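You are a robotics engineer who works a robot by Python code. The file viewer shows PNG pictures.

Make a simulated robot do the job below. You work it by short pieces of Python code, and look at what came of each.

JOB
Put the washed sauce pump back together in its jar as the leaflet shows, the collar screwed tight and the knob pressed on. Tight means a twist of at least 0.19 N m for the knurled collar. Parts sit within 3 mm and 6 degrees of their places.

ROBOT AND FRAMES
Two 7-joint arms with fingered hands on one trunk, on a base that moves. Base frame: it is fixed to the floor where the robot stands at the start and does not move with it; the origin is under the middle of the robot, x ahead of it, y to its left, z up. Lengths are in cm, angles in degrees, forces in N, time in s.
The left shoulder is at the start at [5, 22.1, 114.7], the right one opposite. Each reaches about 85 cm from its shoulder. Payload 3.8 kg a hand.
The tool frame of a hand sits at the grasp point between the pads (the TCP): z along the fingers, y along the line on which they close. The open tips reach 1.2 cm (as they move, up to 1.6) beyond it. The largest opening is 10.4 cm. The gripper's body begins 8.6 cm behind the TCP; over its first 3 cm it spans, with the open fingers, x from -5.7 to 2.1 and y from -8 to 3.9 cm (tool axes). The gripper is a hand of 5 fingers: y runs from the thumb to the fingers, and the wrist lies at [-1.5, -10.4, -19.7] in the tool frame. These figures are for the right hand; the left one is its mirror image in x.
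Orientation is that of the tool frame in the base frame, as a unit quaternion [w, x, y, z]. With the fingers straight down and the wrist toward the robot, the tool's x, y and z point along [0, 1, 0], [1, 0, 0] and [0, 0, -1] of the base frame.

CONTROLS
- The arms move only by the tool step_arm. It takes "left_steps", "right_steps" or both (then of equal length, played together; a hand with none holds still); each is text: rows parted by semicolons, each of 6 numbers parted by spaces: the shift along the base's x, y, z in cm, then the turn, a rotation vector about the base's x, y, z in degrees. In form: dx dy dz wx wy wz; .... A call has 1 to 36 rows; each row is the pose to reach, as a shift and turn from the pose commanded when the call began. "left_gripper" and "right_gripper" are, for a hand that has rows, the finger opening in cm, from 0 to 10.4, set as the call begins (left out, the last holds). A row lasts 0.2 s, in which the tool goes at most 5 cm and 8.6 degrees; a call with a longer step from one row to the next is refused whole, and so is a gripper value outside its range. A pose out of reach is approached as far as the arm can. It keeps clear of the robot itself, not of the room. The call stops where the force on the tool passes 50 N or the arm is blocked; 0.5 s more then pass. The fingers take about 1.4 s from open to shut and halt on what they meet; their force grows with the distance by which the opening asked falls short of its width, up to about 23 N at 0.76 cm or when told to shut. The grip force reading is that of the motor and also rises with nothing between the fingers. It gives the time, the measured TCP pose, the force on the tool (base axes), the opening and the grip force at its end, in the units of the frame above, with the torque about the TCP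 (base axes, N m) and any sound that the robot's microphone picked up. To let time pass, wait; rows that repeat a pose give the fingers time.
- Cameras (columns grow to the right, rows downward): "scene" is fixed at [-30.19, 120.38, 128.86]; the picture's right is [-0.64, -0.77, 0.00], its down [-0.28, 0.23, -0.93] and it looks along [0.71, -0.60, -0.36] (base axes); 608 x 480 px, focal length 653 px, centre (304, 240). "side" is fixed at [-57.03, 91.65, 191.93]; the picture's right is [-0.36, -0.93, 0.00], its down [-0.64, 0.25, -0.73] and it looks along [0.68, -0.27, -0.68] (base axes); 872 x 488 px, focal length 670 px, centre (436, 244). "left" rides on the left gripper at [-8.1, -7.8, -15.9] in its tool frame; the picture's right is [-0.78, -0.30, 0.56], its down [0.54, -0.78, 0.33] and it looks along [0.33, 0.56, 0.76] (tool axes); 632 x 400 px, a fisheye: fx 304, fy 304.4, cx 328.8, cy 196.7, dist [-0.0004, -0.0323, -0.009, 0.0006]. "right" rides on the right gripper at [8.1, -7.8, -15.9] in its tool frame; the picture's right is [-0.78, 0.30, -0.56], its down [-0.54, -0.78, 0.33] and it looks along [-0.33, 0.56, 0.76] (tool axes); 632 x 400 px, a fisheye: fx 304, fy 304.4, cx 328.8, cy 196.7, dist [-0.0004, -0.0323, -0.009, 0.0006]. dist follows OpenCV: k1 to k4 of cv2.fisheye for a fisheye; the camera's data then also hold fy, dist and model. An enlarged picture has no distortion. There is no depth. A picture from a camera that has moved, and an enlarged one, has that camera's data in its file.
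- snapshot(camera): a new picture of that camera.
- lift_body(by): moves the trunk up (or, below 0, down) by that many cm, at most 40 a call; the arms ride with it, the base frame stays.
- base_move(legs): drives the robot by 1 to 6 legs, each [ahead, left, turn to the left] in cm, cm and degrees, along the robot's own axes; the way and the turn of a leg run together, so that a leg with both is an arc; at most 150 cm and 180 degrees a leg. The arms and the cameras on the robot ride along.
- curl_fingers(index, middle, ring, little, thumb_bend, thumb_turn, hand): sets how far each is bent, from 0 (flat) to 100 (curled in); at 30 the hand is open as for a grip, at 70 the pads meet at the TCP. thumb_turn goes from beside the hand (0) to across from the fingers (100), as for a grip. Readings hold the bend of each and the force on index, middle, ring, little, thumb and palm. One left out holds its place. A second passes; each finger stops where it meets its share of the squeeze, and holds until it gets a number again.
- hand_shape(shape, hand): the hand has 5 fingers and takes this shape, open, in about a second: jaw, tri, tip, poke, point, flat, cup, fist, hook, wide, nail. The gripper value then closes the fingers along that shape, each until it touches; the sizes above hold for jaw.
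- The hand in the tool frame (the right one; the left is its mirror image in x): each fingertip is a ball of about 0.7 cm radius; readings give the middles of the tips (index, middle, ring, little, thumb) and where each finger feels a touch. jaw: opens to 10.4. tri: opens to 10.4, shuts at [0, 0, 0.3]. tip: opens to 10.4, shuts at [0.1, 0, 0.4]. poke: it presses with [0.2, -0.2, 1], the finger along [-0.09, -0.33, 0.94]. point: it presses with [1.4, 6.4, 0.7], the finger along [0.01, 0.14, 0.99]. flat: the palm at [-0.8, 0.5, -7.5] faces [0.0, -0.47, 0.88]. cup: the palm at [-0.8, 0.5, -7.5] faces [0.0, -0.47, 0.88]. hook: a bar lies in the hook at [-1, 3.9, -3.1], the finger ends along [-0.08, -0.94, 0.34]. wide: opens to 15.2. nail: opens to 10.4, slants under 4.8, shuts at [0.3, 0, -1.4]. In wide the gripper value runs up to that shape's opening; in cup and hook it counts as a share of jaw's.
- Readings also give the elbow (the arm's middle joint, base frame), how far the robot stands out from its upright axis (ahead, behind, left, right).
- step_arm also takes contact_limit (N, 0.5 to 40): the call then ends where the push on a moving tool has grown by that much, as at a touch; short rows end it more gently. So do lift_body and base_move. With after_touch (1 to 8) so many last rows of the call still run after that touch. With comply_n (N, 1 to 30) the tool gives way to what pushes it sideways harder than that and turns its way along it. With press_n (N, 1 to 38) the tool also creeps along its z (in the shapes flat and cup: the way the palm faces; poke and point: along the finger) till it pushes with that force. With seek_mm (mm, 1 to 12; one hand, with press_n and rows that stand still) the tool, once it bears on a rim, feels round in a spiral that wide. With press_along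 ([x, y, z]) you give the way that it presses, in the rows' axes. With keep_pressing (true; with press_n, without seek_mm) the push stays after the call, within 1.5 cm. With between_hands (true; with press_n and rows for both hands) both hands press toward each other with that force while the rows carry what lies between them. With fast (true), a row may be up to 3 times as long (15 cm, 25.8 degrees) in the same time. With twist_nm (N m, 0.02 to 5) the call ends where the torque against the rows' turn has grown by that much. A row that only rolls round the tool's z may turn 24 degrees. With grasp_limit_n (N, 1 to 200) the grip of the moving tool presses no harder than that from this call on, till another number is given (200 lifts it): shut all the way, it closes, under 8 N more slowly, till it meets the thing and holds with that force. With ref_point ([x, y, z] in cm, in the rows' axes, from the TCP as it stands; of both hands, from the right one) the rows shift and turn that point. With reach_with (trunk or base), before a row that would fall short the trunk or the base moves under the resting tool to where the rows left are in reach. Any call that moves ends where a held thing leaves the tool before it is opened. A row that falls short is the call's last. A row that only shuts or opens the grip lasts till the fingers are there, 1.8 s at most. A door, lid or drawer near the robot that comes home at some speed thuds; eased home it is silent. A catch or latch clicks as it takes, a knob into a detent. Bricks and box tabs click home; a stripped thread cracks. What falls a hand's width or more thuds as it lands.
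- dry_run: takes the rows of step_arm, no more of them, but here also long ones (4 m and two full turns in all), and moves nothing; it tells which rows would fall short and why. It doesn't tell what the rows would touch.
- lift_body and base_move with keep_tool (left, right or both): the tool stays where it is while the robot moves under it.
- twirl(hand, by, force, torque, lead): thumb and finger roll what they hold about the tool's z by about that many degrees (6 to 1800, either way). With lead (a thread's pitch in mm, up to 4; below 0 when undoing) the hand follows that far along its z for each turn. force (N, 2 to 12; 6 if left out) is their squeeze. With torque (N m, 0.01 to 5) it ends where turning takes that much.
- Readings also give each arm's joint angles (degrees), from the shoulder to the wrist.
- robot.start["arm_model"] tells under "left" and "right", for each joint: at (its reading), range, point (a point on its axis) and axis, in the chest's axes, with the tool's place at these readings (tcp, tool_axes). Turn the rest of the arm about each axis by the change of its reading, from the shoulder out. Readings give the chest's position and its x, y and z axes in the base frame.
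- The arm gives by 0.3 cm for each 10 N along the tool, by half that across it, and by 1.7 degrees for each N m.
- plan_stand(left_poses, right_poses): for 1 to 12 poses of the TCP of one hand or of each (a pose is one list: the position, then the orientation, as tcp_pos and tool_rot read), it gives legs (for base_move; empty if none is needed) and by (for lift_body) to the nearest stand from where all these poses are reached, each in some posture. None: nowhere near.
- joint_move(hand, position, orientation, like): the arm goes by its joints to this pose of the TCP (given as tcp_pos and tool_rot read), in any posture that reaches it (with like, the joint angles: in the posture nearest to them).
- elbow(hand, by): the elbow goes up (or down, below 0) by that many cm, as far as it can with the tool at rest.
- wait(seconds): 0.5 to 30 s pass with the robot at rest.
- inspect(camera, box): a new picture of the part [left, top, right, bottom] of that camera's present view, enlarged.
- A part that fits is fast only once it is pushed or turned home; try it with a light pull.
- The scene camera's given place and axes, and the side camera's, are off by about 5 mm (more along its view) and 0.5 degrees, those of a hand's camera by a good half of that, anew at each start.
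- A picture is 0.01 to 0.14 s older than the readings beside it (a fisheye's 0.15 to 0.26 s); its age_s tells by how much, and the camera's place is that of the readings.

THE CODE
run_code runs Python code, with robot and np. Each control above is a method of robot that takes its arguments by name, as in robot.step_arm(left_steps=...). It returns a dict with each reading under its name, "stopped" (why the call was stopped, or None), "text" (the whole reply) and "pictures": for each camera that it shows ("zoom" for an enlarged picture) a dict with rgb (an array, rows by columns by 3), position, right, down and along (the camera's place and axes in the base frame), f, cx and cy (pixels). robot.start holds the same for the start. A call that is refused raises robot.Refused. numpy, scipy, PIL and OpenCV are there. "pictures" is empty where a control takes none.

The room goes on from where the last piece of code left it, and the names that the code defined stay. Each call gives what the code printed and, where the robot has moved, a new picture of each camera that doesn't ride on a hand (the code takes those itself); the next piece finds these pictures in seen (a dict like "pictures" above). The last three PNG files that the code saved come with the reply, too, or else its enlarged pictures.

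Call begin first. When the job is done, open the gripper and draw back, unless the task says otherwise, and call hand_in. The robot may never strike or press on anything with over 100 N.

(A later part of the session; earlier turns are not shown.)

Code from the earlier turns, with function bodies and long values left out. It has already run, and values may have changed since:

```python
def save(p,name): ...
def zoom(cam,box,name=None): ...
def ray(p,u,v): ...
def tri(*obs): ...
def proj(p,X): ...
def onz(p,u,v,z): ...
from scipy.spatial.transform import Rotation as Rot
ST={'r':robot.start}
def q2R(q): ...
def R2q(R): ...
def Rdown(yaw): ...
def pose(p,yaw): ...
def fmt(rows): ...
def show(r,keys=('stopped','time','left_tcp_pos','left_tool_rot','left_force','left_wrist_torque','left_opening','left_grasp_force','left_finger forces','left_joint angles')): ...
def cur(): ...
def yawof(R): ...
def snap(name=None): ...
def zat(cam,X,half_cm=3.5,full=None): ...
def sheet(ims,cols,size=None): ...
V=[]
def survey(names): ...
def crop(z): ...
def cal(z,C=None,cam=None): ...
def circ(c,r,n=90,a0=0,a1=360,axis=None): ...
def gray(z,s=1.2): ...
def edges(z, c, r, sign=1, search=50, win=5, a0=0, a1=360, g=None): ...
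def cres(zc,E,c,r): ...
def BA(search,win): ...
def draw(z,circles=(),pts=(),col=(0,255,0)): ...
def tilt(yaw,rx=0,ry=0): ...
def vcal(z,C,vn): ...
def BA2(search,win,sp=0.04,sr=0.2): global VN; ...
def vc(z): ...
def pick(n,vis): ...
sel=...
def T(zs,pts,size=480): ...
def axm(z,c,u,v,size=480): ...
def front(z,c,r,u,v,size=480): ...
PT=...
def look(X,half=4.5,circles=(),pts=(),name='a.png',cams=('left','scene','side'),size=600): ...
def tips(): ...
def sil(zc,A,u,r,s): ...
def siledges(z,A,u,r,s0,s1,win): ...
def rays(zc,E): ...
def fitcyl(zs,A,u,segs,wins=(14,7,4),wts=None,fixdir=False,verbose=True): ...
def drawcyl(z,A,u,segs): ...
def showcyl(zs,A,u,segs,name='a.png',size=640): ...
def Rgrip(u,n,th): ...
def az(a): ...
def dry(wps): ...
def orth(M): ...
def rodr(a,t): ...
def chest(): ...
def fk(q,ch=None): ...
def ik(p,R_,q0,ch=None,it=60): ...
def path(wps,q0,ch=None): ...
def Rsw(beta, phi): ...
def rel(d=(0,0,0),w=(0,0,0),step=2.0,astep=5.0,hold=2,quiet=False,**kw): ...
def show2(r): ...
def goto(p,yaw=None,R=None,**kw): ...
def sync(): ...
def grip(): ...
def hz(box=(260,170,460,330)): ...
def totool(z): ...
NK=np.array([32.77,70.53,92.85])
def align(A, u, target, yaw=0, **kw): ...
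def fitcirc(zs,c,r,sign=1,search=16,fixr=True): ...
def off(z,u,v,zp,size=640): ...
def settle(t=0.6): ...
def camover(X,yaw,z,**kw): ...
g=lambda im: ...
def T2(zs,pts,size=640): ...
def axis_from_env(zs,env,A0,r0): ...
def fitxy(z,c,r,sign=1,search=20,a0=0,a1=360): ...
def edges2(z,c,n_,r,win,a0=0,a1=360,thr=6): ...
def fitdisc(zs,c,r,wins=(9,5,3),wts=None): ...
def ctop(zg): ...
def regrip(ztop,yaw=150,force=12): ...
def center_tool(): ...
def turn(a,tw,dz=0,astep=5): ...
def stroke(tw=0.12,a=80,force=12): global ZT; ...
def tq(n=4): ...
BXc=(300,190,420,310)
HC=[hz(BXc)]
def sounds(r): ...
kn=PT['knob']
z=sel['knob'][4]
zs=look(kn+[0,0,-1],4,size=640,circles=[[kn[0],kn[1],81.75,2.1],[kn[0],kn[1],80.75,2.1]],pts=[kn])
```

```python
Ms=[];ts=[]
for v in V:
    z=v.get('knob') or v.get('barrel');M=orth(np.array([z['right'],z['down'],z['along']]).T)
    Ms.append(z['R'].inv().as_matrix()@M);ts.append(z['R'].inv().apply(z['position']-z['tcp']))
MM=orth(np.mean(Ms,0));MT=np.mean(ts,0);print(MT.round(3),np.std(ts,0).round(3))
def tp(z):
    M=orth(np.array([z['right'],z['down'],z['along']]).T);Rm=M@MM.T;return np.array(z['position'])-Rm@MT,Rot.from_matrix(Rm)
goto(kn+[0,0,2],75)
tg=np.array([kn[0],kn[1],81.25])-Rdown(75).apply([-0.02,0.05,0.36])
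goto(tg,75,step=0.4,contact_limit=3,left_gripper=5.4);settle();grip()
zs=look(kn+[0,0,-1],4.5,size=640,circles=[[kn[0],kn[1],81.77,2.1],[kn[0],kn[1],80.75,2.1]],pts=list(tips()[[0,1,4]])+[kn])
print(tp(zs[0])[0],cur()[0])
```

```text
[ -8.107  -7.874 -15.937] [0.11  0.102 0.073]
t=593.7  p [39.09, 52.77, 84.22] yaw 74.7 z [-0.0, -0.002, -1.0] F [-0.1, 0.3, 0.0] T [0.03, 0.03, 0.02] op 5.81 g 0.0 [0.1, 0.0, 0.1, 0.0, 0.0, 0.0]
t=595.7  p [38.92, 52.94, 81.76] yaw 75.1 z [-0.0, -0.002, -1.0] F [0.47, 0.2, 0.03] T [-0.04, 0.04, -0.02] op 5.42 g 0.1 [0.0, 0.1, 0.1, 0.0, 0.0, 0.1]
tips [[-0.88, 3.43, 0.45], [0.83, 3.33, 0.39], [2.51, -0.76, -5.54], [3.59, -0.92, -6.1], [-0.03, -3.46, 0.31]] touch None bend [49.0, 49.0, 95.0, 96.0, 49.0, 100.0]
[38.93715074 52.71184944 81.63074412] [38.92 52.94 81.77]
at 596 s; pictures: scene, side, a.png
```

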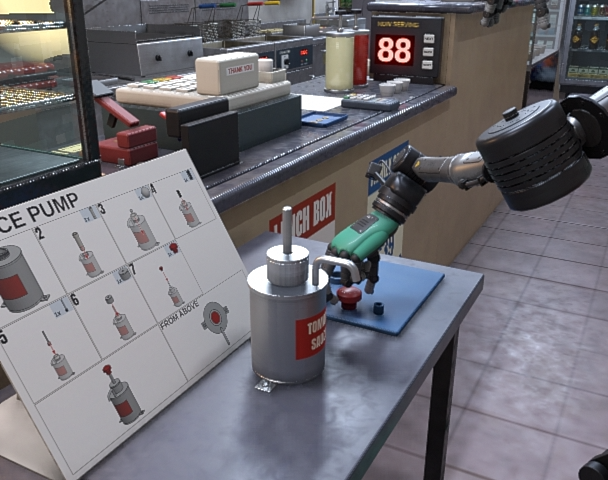

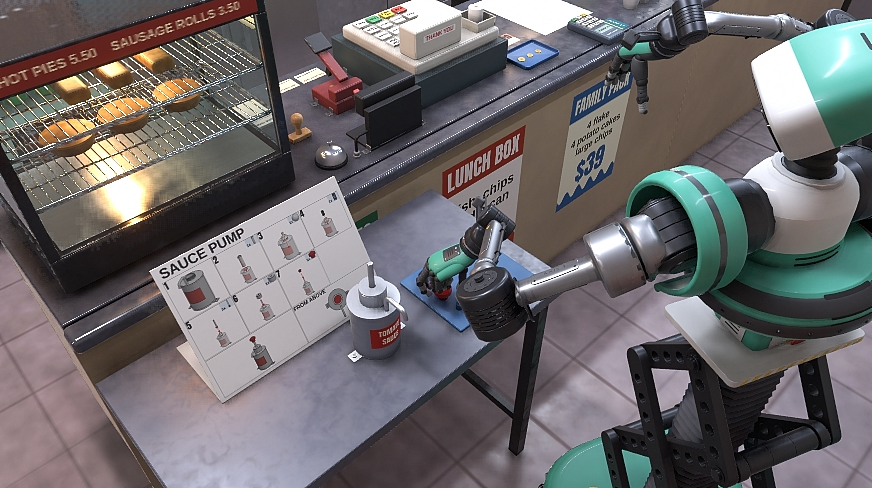

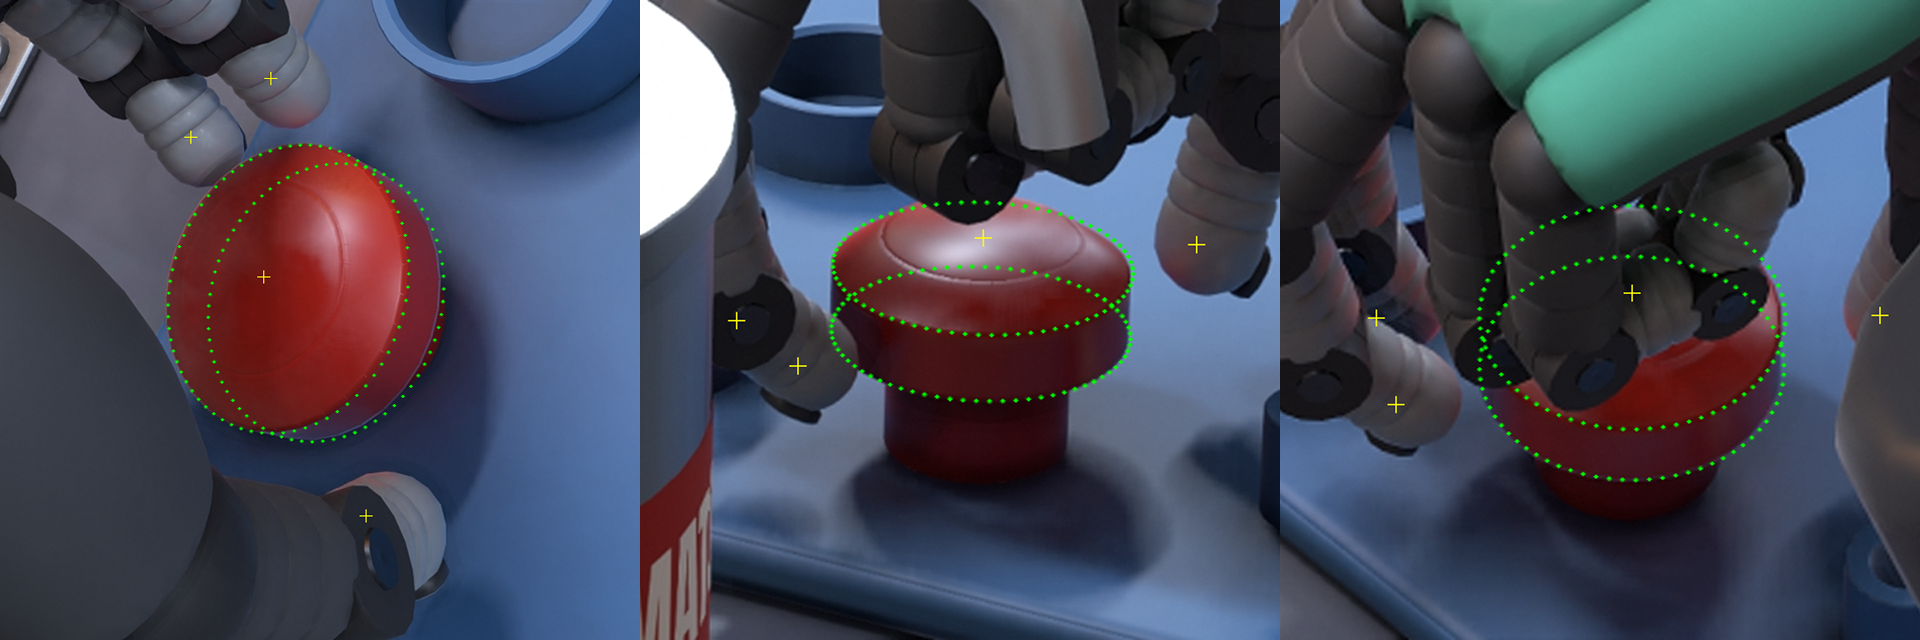

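```python
rel(cur()[1].apply([0,0.09,0.1]),hold=4,left_gripper=4.7)
rel(left_gripper=0,grasp_limit_n=5,hold=6);settle();grip()
BX=(275,185,425,320);h0=hz(BX)
rel([0,0,0.4],step=0.15);settle();grip();h1=hz(BX)
show2(settle(6));grip();h2=hz(BX)
save(sheet([h0,h1,h2],3),'b.png')
zs=look(kn+[0,0,-0.6],4.5,size=640,cams=('scene','side'))
```

```text
t=597.5  p [39.08, 52.89, 81.58] yaw 75.1 z [-0.0, -0.002, -1.0] F [0.15, 0.21, 0.02] T [-0.01, -0.02, -0.01] op 4.68 g 0.1 [0.0, 0.1, 0.0, 0.0, 0.1, 0.1]
t=599.7  p [39.08, 52.9, 81.57] yaw 75.1 z [-0.0, -0.002, -1.0] F [-0.03, -0.02, 0.08] T [-0.02, -0.03, 0.03] op 3.73 g 5.0 [2.0, 1.9, 0.1, 0.1, 4.3, 0.0]
tips [[-0.82, 2.37, 0.36], [0.89, 2.57, 0.31], [2.61, -0.58, -6.44], [3.69, -0.58, -6.89], [0.03, -2.63, 0.29]] touch [[-0.58, 1.88, 0.51], [0.84, 2.0, 0.28], None, None, [0.09, -1.99, 0.31]] bend [57.0, 56.0, 100.0, 100.0, 56.0, 100.0]
t=601.4  p [39.06, 52.97, 81.9] yaw 75.1 z [-0.0, -0.002, -1.0] F [0.05, -0.35, -0.08] T [0.01, -0.01, 0.02] op 3.73 g 5.4 [2.0, 2.1, 0.1, 0.0, 4.3, 0.0]
tips [[-0.82, 2.37, 0.36], [0.89, 2.57, 0.31], [2.61, -0.58, -6.44], [3.69, -0.58, -6.89], [0.03, -2.63, 0.29]] touch [[-0.52, 1.94, 0.39], [0.86, 2.06, 0.27], None, None, [0.06, -2.01, 0.26]] bend [57.0, 56.0, 100.0, 100.0, 56.0, 100.0]
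t=608.0  p [39.06, 52.96, 81.89] yaw 75.1 z [-0.0, -0.002, -1.0] F [0.02, -0.05, -0.34] T [-0.02, -0.03, -0.01] op 3.48 g 5.2 [2.2, 1.9, 0.0, 0.1, 4.2, 0.0]
tips [[-0.82, 2.37, 0.36], [0.85, 2.57, 0.47], [2.45, -0.53, -6.38], [3.69, -0.58, -6.89], [0.03, -2.63, 0.29]] touch [[-0.57, 1.94, 0.42], [0.81, 1.96, 0.43], None, None, [0.09, -2.12, 0.27]] bend [57.0, 56.0, 100.0, 100.0, 56.0, 100.0]
at 608 s; pictures: scene, side, b.png, a.png
```

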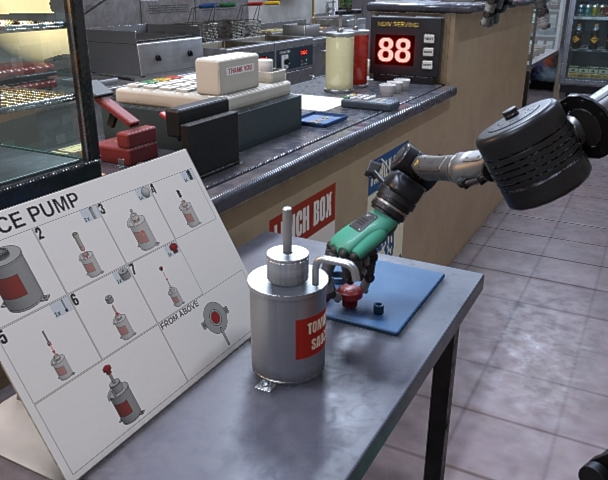

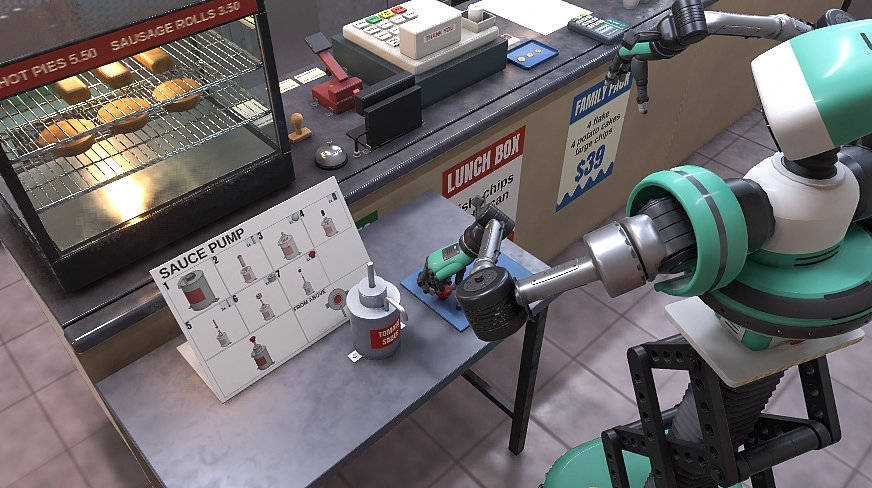

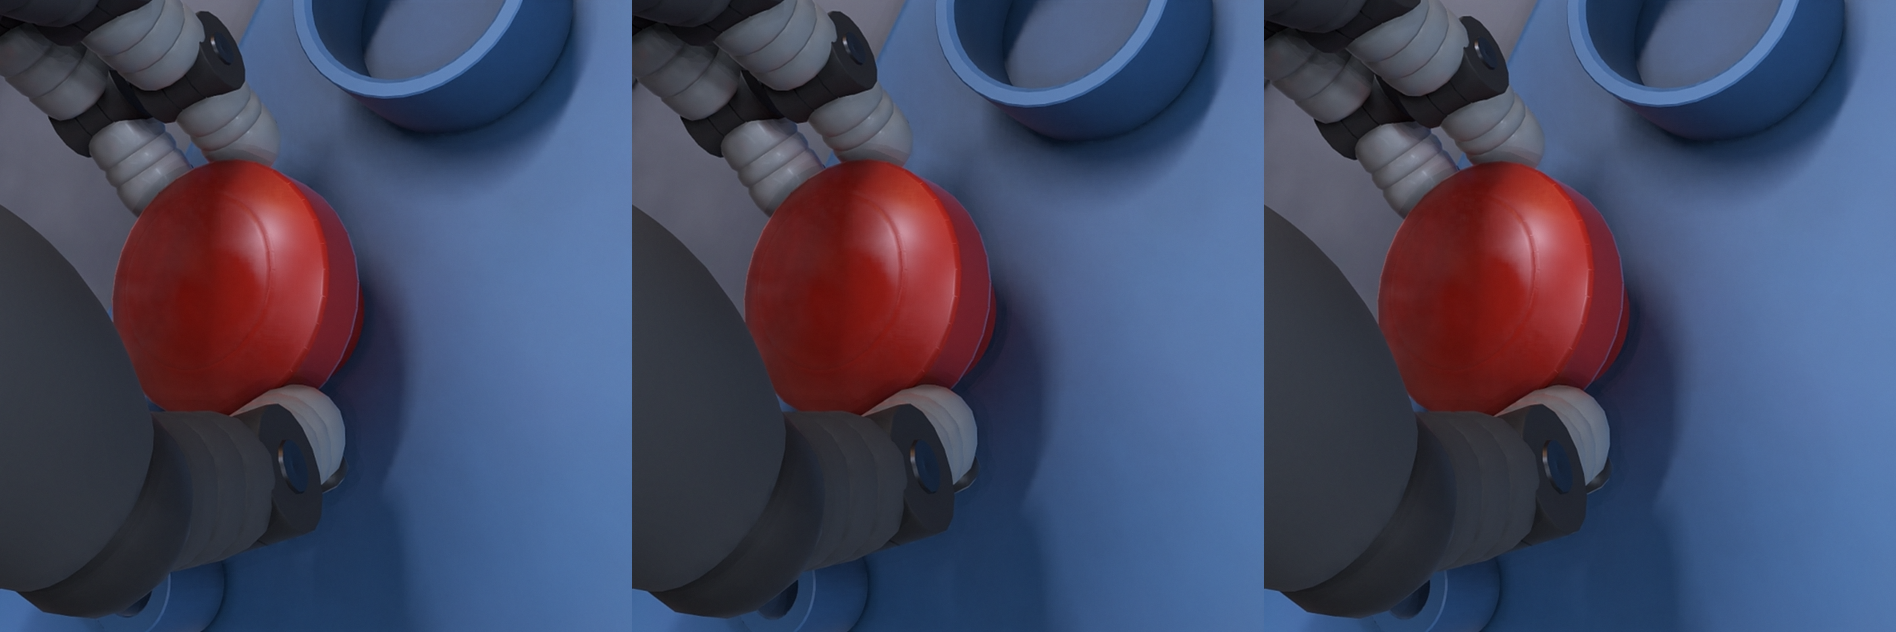

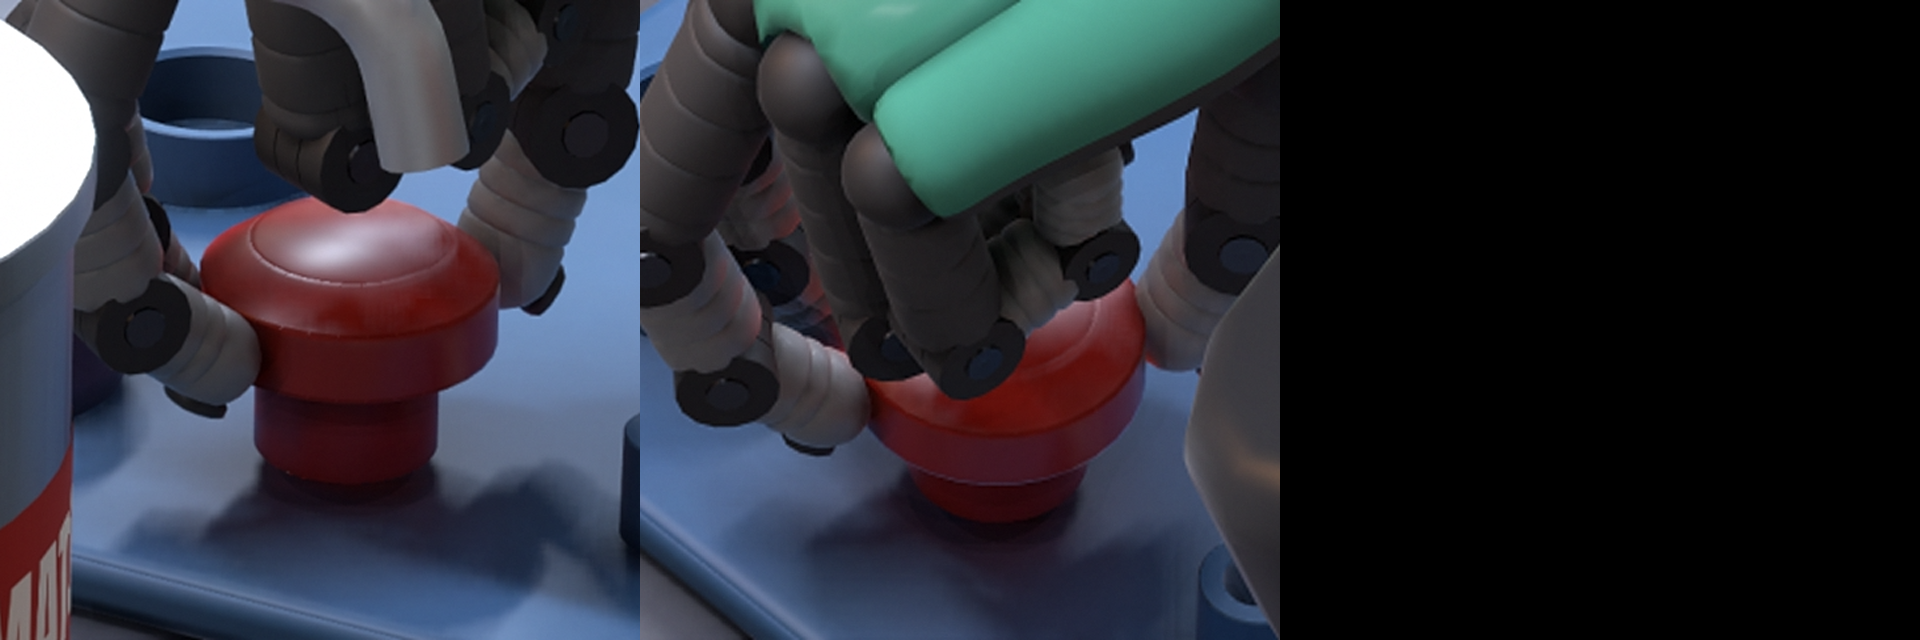

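```python
ROD=np.array([32.83,70.52,101.7])
r=rel([0,0,4],step=1.0,hold=0)
if not r['stopped']: r=goto([38.5,56,99],62,step=1.3,astep=2,hold=0)
H=[hz(BX)]
if not r['stopped']: r=goto([36,63,105.4],55,step=1.3,astep=2,hold=0)
H.append(hz(BX))
if not r['stopped']: r=goto([ROD[0]+0.05,ROD[1]-0.05,105.0],55,step=1.1)
settle();grip();H.append(hz(BX));save(sheet(H,3),'b.png')
zs=look(ROD+[0,0,1.5],4,size=640,pts=[ROD],circles=[[ROD[0],ROD[1],102.48,1.29],[ROD[0],ROD[1],105.2,2.1],[ROD[0],ROD[1],104.18,2.1]])
```

```text
t=609.7  p [39.03, 53.13, 85.98] yaw 75.1 z [-0.0, -0.002, -1.0] F [-0.5, 1.0, 0.1] T [-0.04, 0.02, 0.04] op 3.48 g 4.8 [2.2, 2.0, 0.0, 0.0, 4.2, 0.0]
t=613.0  p [38.44, 55.85, 98.98] yaw 61.8 z [0.002, 0.001, -1.0] F [0.4, -0.1, 0.2] T [0.0, -0.01, 0.02] op 3.59 g 5.3 [2.2, 2.6, 0.0, 0.1, 4.6, 0.0]
t=615.8  p [36.01, 62.97, 105.33] yaw 55.2 z [0.003, 0.001, -1.0] F [0.1, 0.0, -0.2] T [-0.01, 0.02, 0.02] op 3.48 g 4.9 [2.0, 2.5, 0.0, 0.1, 4.5, 0.0]
t=618.4  p [32.92, 70.48, 104.93] yaw 55.2 z [0.001, 0.002, -1.0] F [-0.09, 0.25, 0.16] T [0.02, 0.02, 0.02] op 3.48 g 5.0 [2.1, 2.3, 0.0, 0.1, 4.4, 0.0]
tips [[-0.82, 2.37, 0.36], [0.87, 2.43, 0.39], [2.45, -0.53, -6.38], [3.69, -0.58, -6.89], [0.0, -2.65, 0.36]] touch [[-0.63, 1.9, 0.4], [0.8, 1.93, 0.33], None, None, [0.1, -2.19, 0.32]] bend [57.0, 56.0, 100.0, 100.0, 56.0, 100.0]
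at 619 s; pictures: scene, side, b.png, a.png
```

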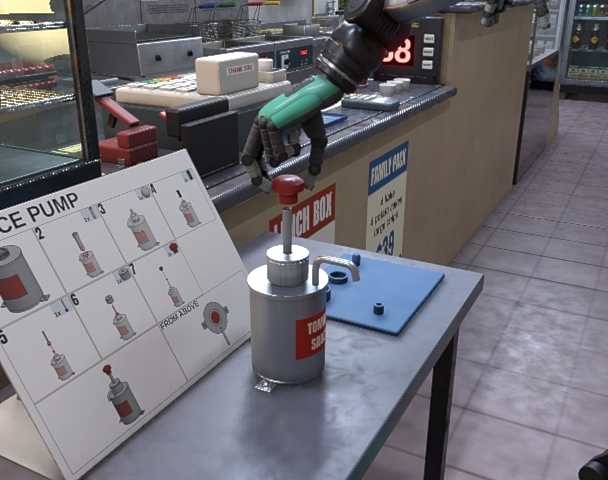

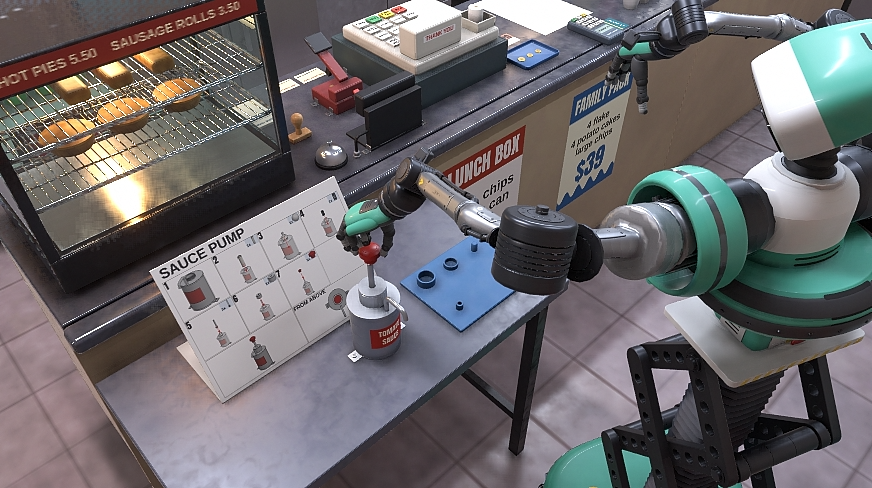

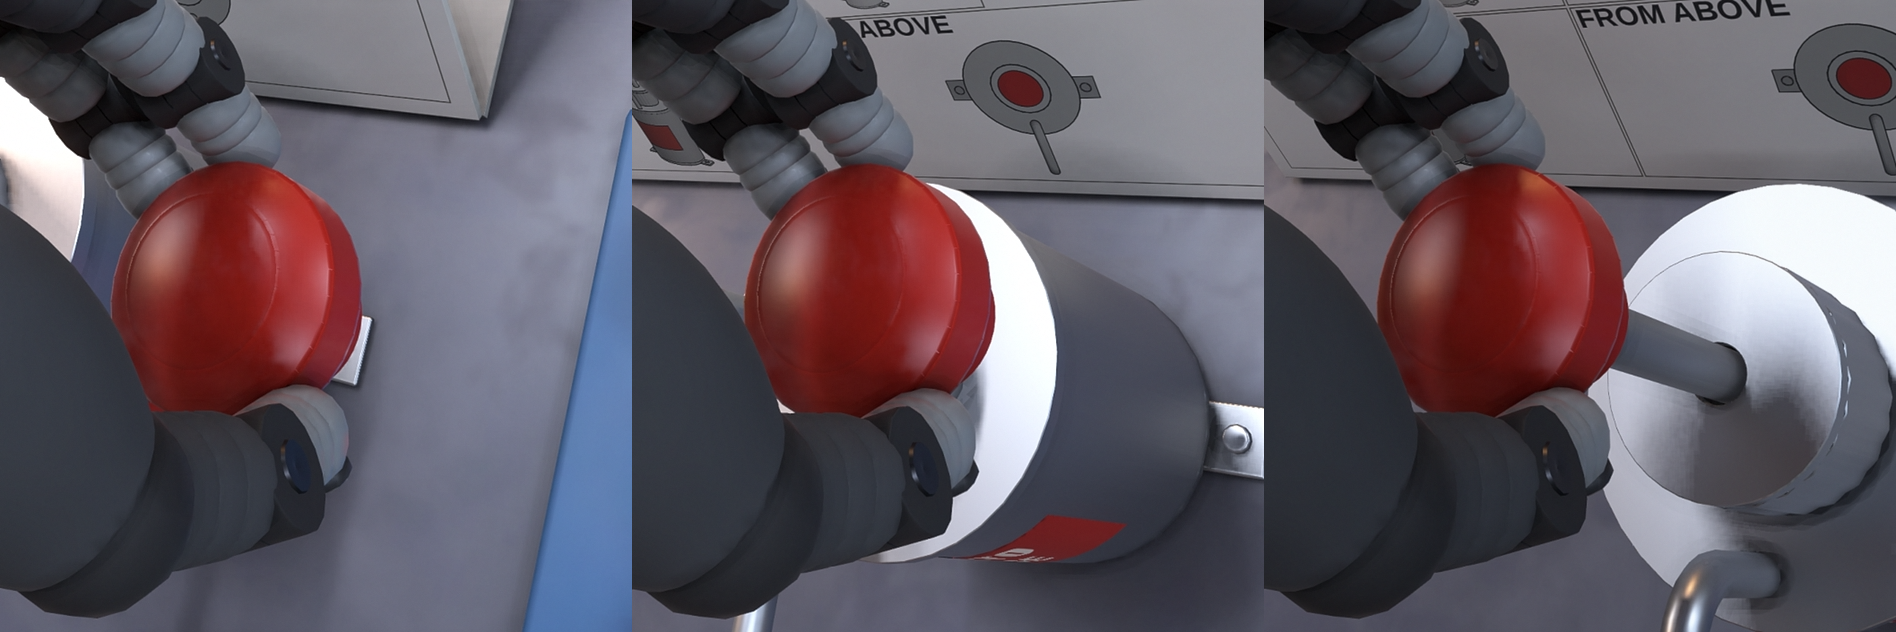

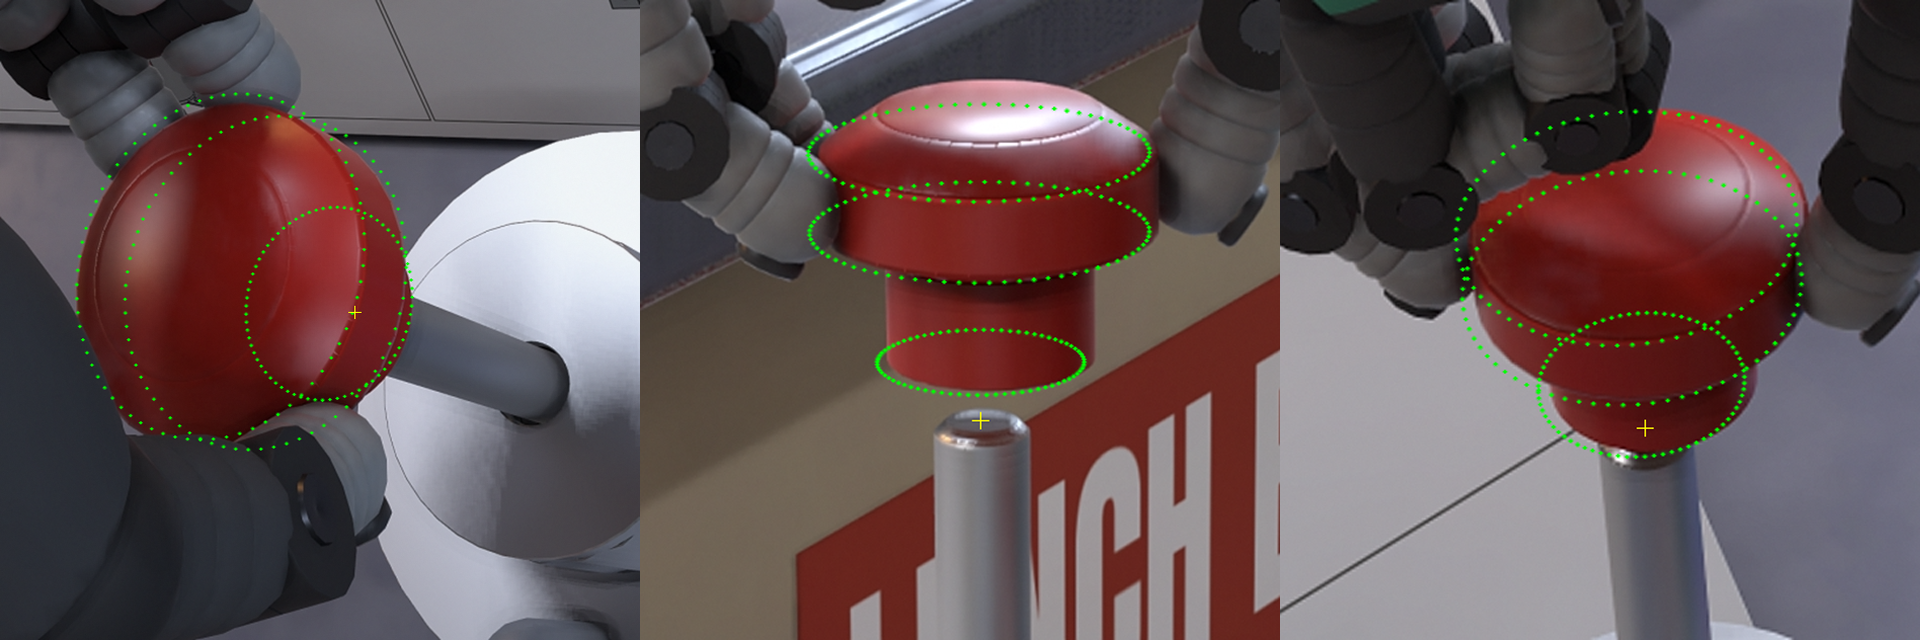

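```python
rel([0.04,0.10,-0.5],step=0.2,hold=3);settle()
zs=look(ROD+[0,0,1.0],3,size=640,pts=[ROD],cams=('scene','side'),name='b.png')
z0=cur()[0][2]
r=rel([0,0,-2.2],step=0.1,contact_limit=2.5);print(sounds(r));show2(settle(1));print('down',z0-cur()[0][2]);grip()
zs=look(ROD+[0,0,0.5],4,size=640,pts=[ROD])
```

```text
t=620.3  p [32.9, 70.67, 104.55] yaw 55.2 z [0.001, 0.002, -1.0] F [0.05, -0.02, -0.34] T [0.0, 0.02, 0.02] op 3.48 g 4.7 [2.1, 2.2, 0.0, 0.0, 4.3, 0.0]
t=625.7 STOP stopped in row 21 (left hand): the force on the tool changed by as much as was asked; the commanded pose now lies on the row's line, as far along as the tool got p [32.93, 70.5, 102.85] yaw 55.2 z [0.001, 0.002, -1.0] F [0.3, 0.8, 1.9] T [0.05, -0.04, -0.02] op 3.52 g 5.0 [2.1, 2.8, 0.1, 0.0, 4.5, 0.0] ('heard', 'snap')
['heard: snap', "stopped in row 21 (left hand): the force on the tool changed by as much as was asked; the commanded pose now lies on the row's line, as far along as the tool got"]
t=626.7  p [32.93, 70.5, 102.85] yaw 55.2 z [0.001, 0.002, -1.0] F [0.11, 0.19, 1.33] T [0.0, 0.06, 0.02] op 3.52 g 4.7 [2.1, 2.7, 0.1, 0.0, 4.6, 0.0]
down 1.710000000000008
tips [[-0.82, 2.37, 0.36], [0.87, 2.43, 0.39], [2.45, -0.53, -6.38], [3.69, -0.58, -6.89], [0.0, -2.65, 0.36]] touch [[-0.56, 1.86, 0.45], [0.87, 2.0, 0.37], None, None, [0.1, -2.09, 0.35]] bend [57.0, 56.0, 100.0, 100.0, 56.0, 100.0]
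at 627 s; pictures: scene, side, b.png, a.png
```

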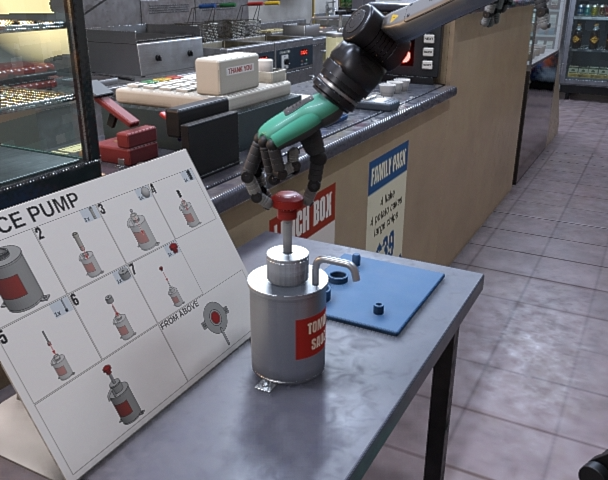

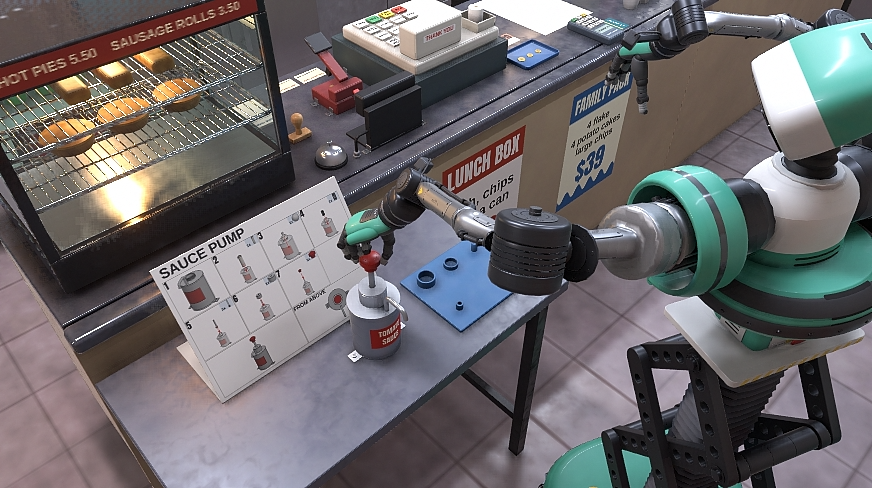

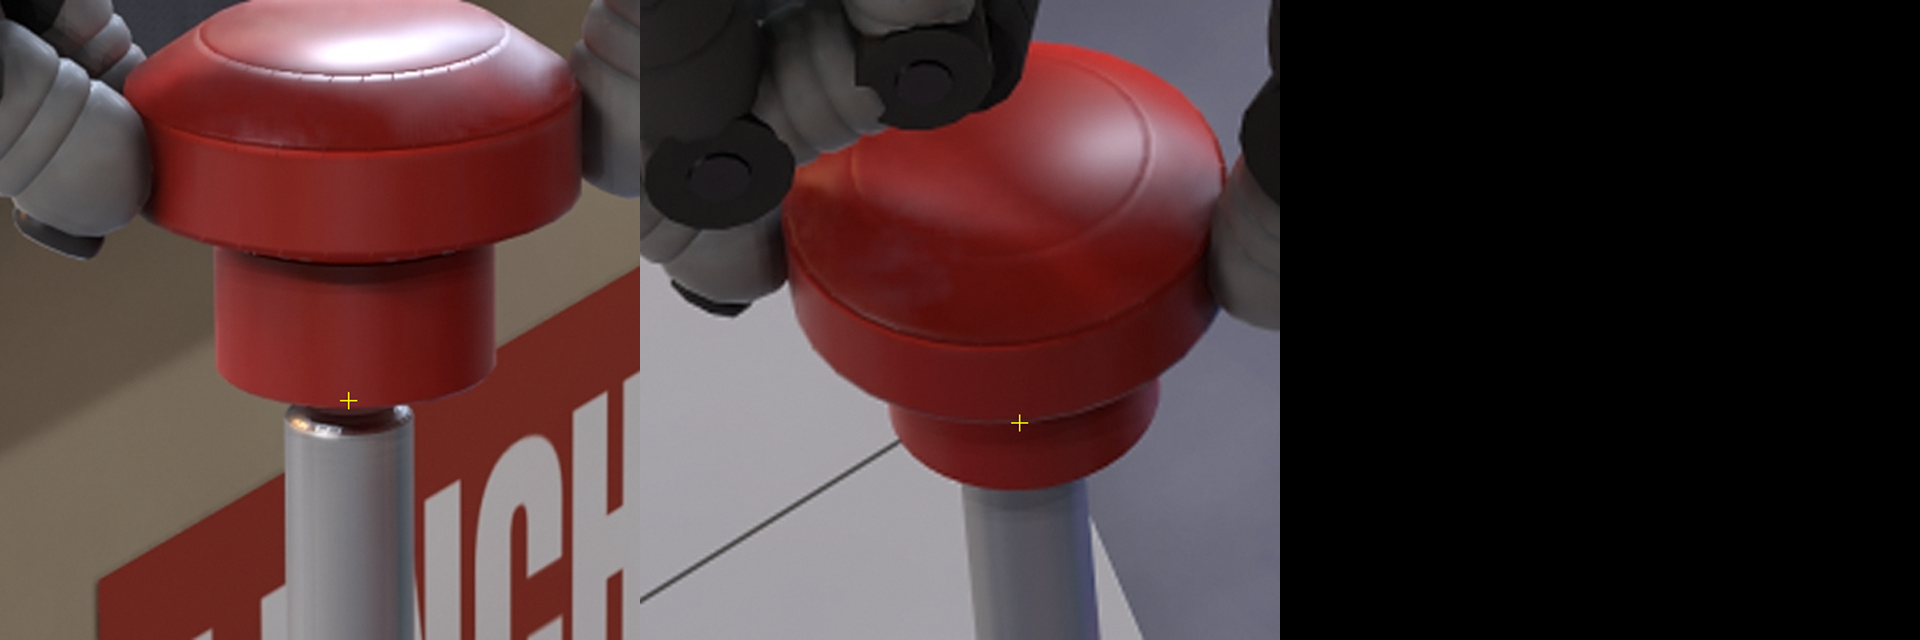

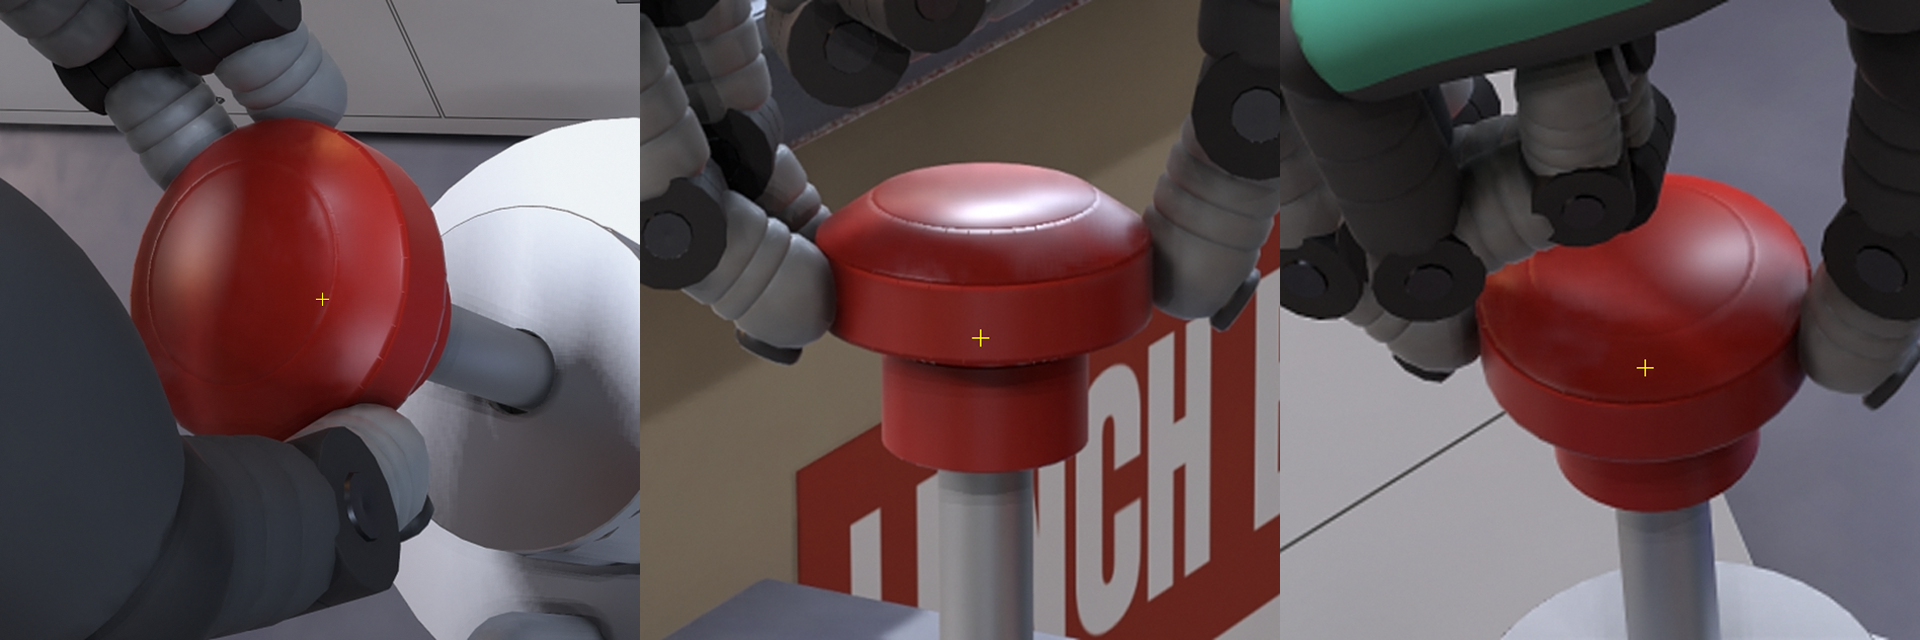

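```python
def kz():
    z=crop(zat('scene',ROD+[0,0,0.5],4));im=z['rgb'].astype(int);zc=cal(z)
    u0=int(proj(zc,ROD)[0][0]);col=im[:,u0-4:u0+5].mean(1);red=(col[:,0]>1.6*col[:,1])&(col[:,0]>50)
    v0=int(proj(zc,ROD+[0,0,-0.5])[0][1]);v=v0
    while red[v:v+4].any(): v+=1
    o,d=ray(zc,u0,v-0.5);t=((ROD[:2]-o[:2])@d[:2])/(d[:2]@d[:2])-1.29/np.linalg.norm(d[:2]);return round(float((o+t*d)[2]),3)
print('foot',kz())
rel(left_gripper=0,grasp_limit_n=12,hold=5)
for i in range(6):
    r=rel([0,0,-0.15],hold=5);print('   foot',kz(),sounds(r))
    if r['left_mean force'][2]>9: break
grip()
zs=look(ROD+[0,0,0.5],4,size=640,pts=[ROD])
```

```text
foot 100.377
t=627.9  p [32.93, 70.49, 102.82] yaw 55.2 z [0.0, 0.0, -1.0] F [-0.1, -0.31, 0.76] T [-0.03, 0.02, -0.02] op 3.49 g 12.7 [5.2, 6.1, 0.0, 0.0, 11.4, 0.0]
t=629.2  p [32.91, 70.5, 102.69] yaw 55.2 z [0.001, 0.002, -1.0] F [-0.22, 0.0, 2.72] T [-0.04, 0.05, 0.0] op 3.47 g 11.9 [5.1, 6.8, 0.0, 0.1, 11.9, 0.0]
   foot 100.377 []
t=630.5  p [32.92, 70.5, 102.68] yaw 55.2 z [0.001, 0.002, -1.0] F [-0.34, 0.02, 4.29] T [-0.01, 0.01, -0.02] op 3.47 g 12.0 [5.1, 7.1, 0.0, 0.0, 12.2, 0.0]
   foot 100.36 []
t=631.8  p [32.94, 70.49, 102.65] yaw 55.2 z [0.003, 0.003, -1.0] F [-0.29, 0.12, 7.21] T [-0.01, 0.04, 0.01] op 3.48 g 12.3 [5.1, 7.3, 0.0, 0.1, 12.6, 0.0]
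   foot 100.36 []
t=633.1  p [32.87, 70.59, 102.67] yaw 55.2 z [0.003, 0.003, -1.0] F [0.02, 0.07, 9.1] T [-0.03, 0.03, -0.02] op 3.48 g 12.1 [5.3, 7.3, 0.0, 0.0, 12.8, 0.0]
   foot 100.342 []
tips [[-0.95, 2.27, 0.42], [0.85, 2.34, 0.38], [2.51, -0.53, -6.53], [3.71, -0.54, -7.05], [0.02, -2.54, 0.3]] touch [[-0.56, 1.87, 0.37], [0.8, 2.02, 0.28], None, None, [0.1, -2.13, 0.32]] bend [58.0, 57.0, 100.0, 100.0, 57.0, 100.0]
at 633 s; pictures: scene, side, a.png
```

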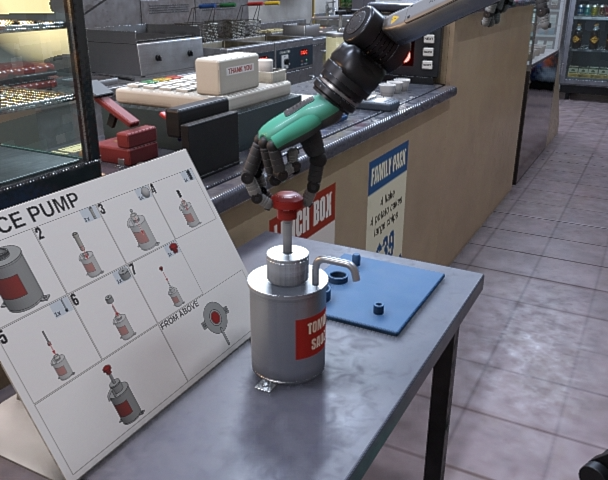

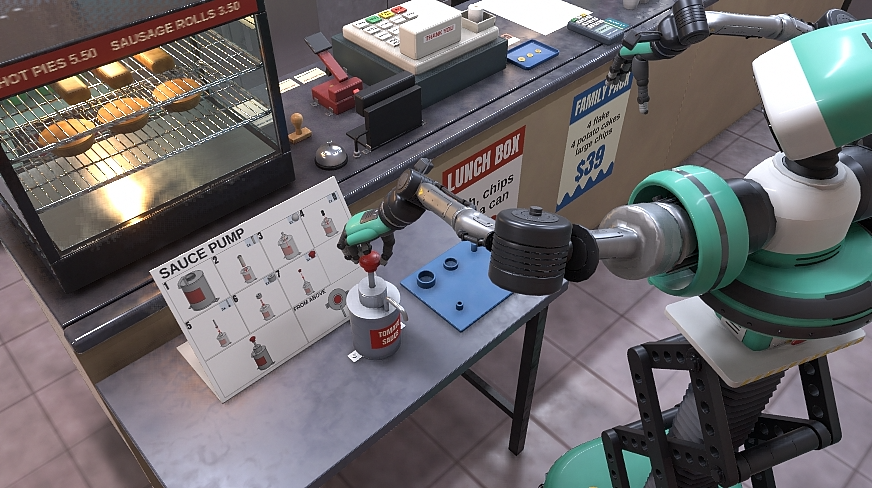

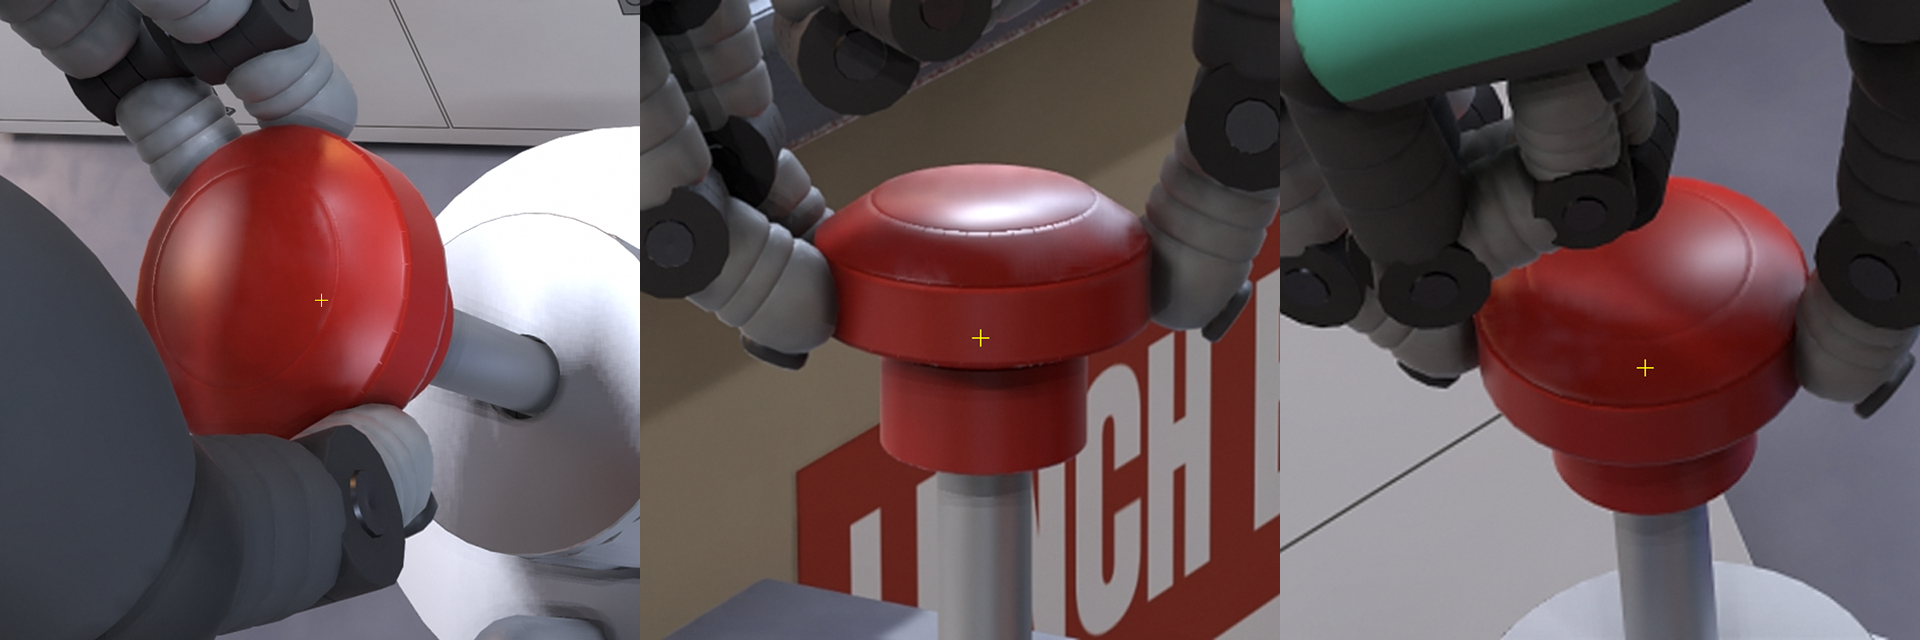

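```python
for i in range(3): r=rel([0,0,0.2],hold=4);print('   foot',kz(),sounds(r))
r=rel([0,0,0.5],step=0.1,contact_limit=4);print(sounds(r));show2(settle(5));print('foot',kz())
zs=look(ROD+[0,0,-2],6,size=640,pts=[ROD])
```

```text
t=634.2  p [32.88, 70.58, 102.7] yaw 55.2 z [0.003, 0.001, -1.0] F [-0.09, 0.08, 6.44] T [-0.06, 0.03, 0.01] op 3.48 g 11.7 [5.4, 7.1, 0.0, 0.0, 12.5, 0.0]
   foot 100.36 []
t=635.3  p [32.85, 70.6, 102.76] yaw 55.2 z [0.002, -0.001, -1.0] F [0.14, 0.15, 3.17] T [-0.05, 0.03, 0.0] op 3.47 g 11.9 [5.5, 6.2, 0.1, 0.0, 11.6, 0.0]
   foot 100.36 []
t=636.4  p [32.85, 70.6, 102.78] yaw 55.2 z [0.002, -0.001, -1.0] F [-0.31, 0.16, 1.61] T [-0.02, 0.0, -0.03] op 3.47 g 11.9 [5.5, 6.0, 0.0, 0.0, 11.6, 0.0]
   foot 100.36 []
t=638.0  p [32.91, 70.63, 103.32] yaw 55.2 z [0.002, -0.001, -1.0] F [0.14, -0.13, -0.26] T [-0.01, 0.0, 0.0] op 3.47 g 11.9 [5.6, 5.7, 0.0, 0.0, 11.0, 0.1]
[]
t=643.0  p [32.92, 70.63, 103.31] yaw 55.2 z [0.002, -0.001, -1.0] F [-0.06, 0.09, -0.49] T [0.01, -0.03, -0.03] op 3.47 g 12.4 [5.6, 5.7, 0.0, 0.0, 11.1, 0.0]
foot 100.833
at 643 s; pictures: scene, side, a.png
```

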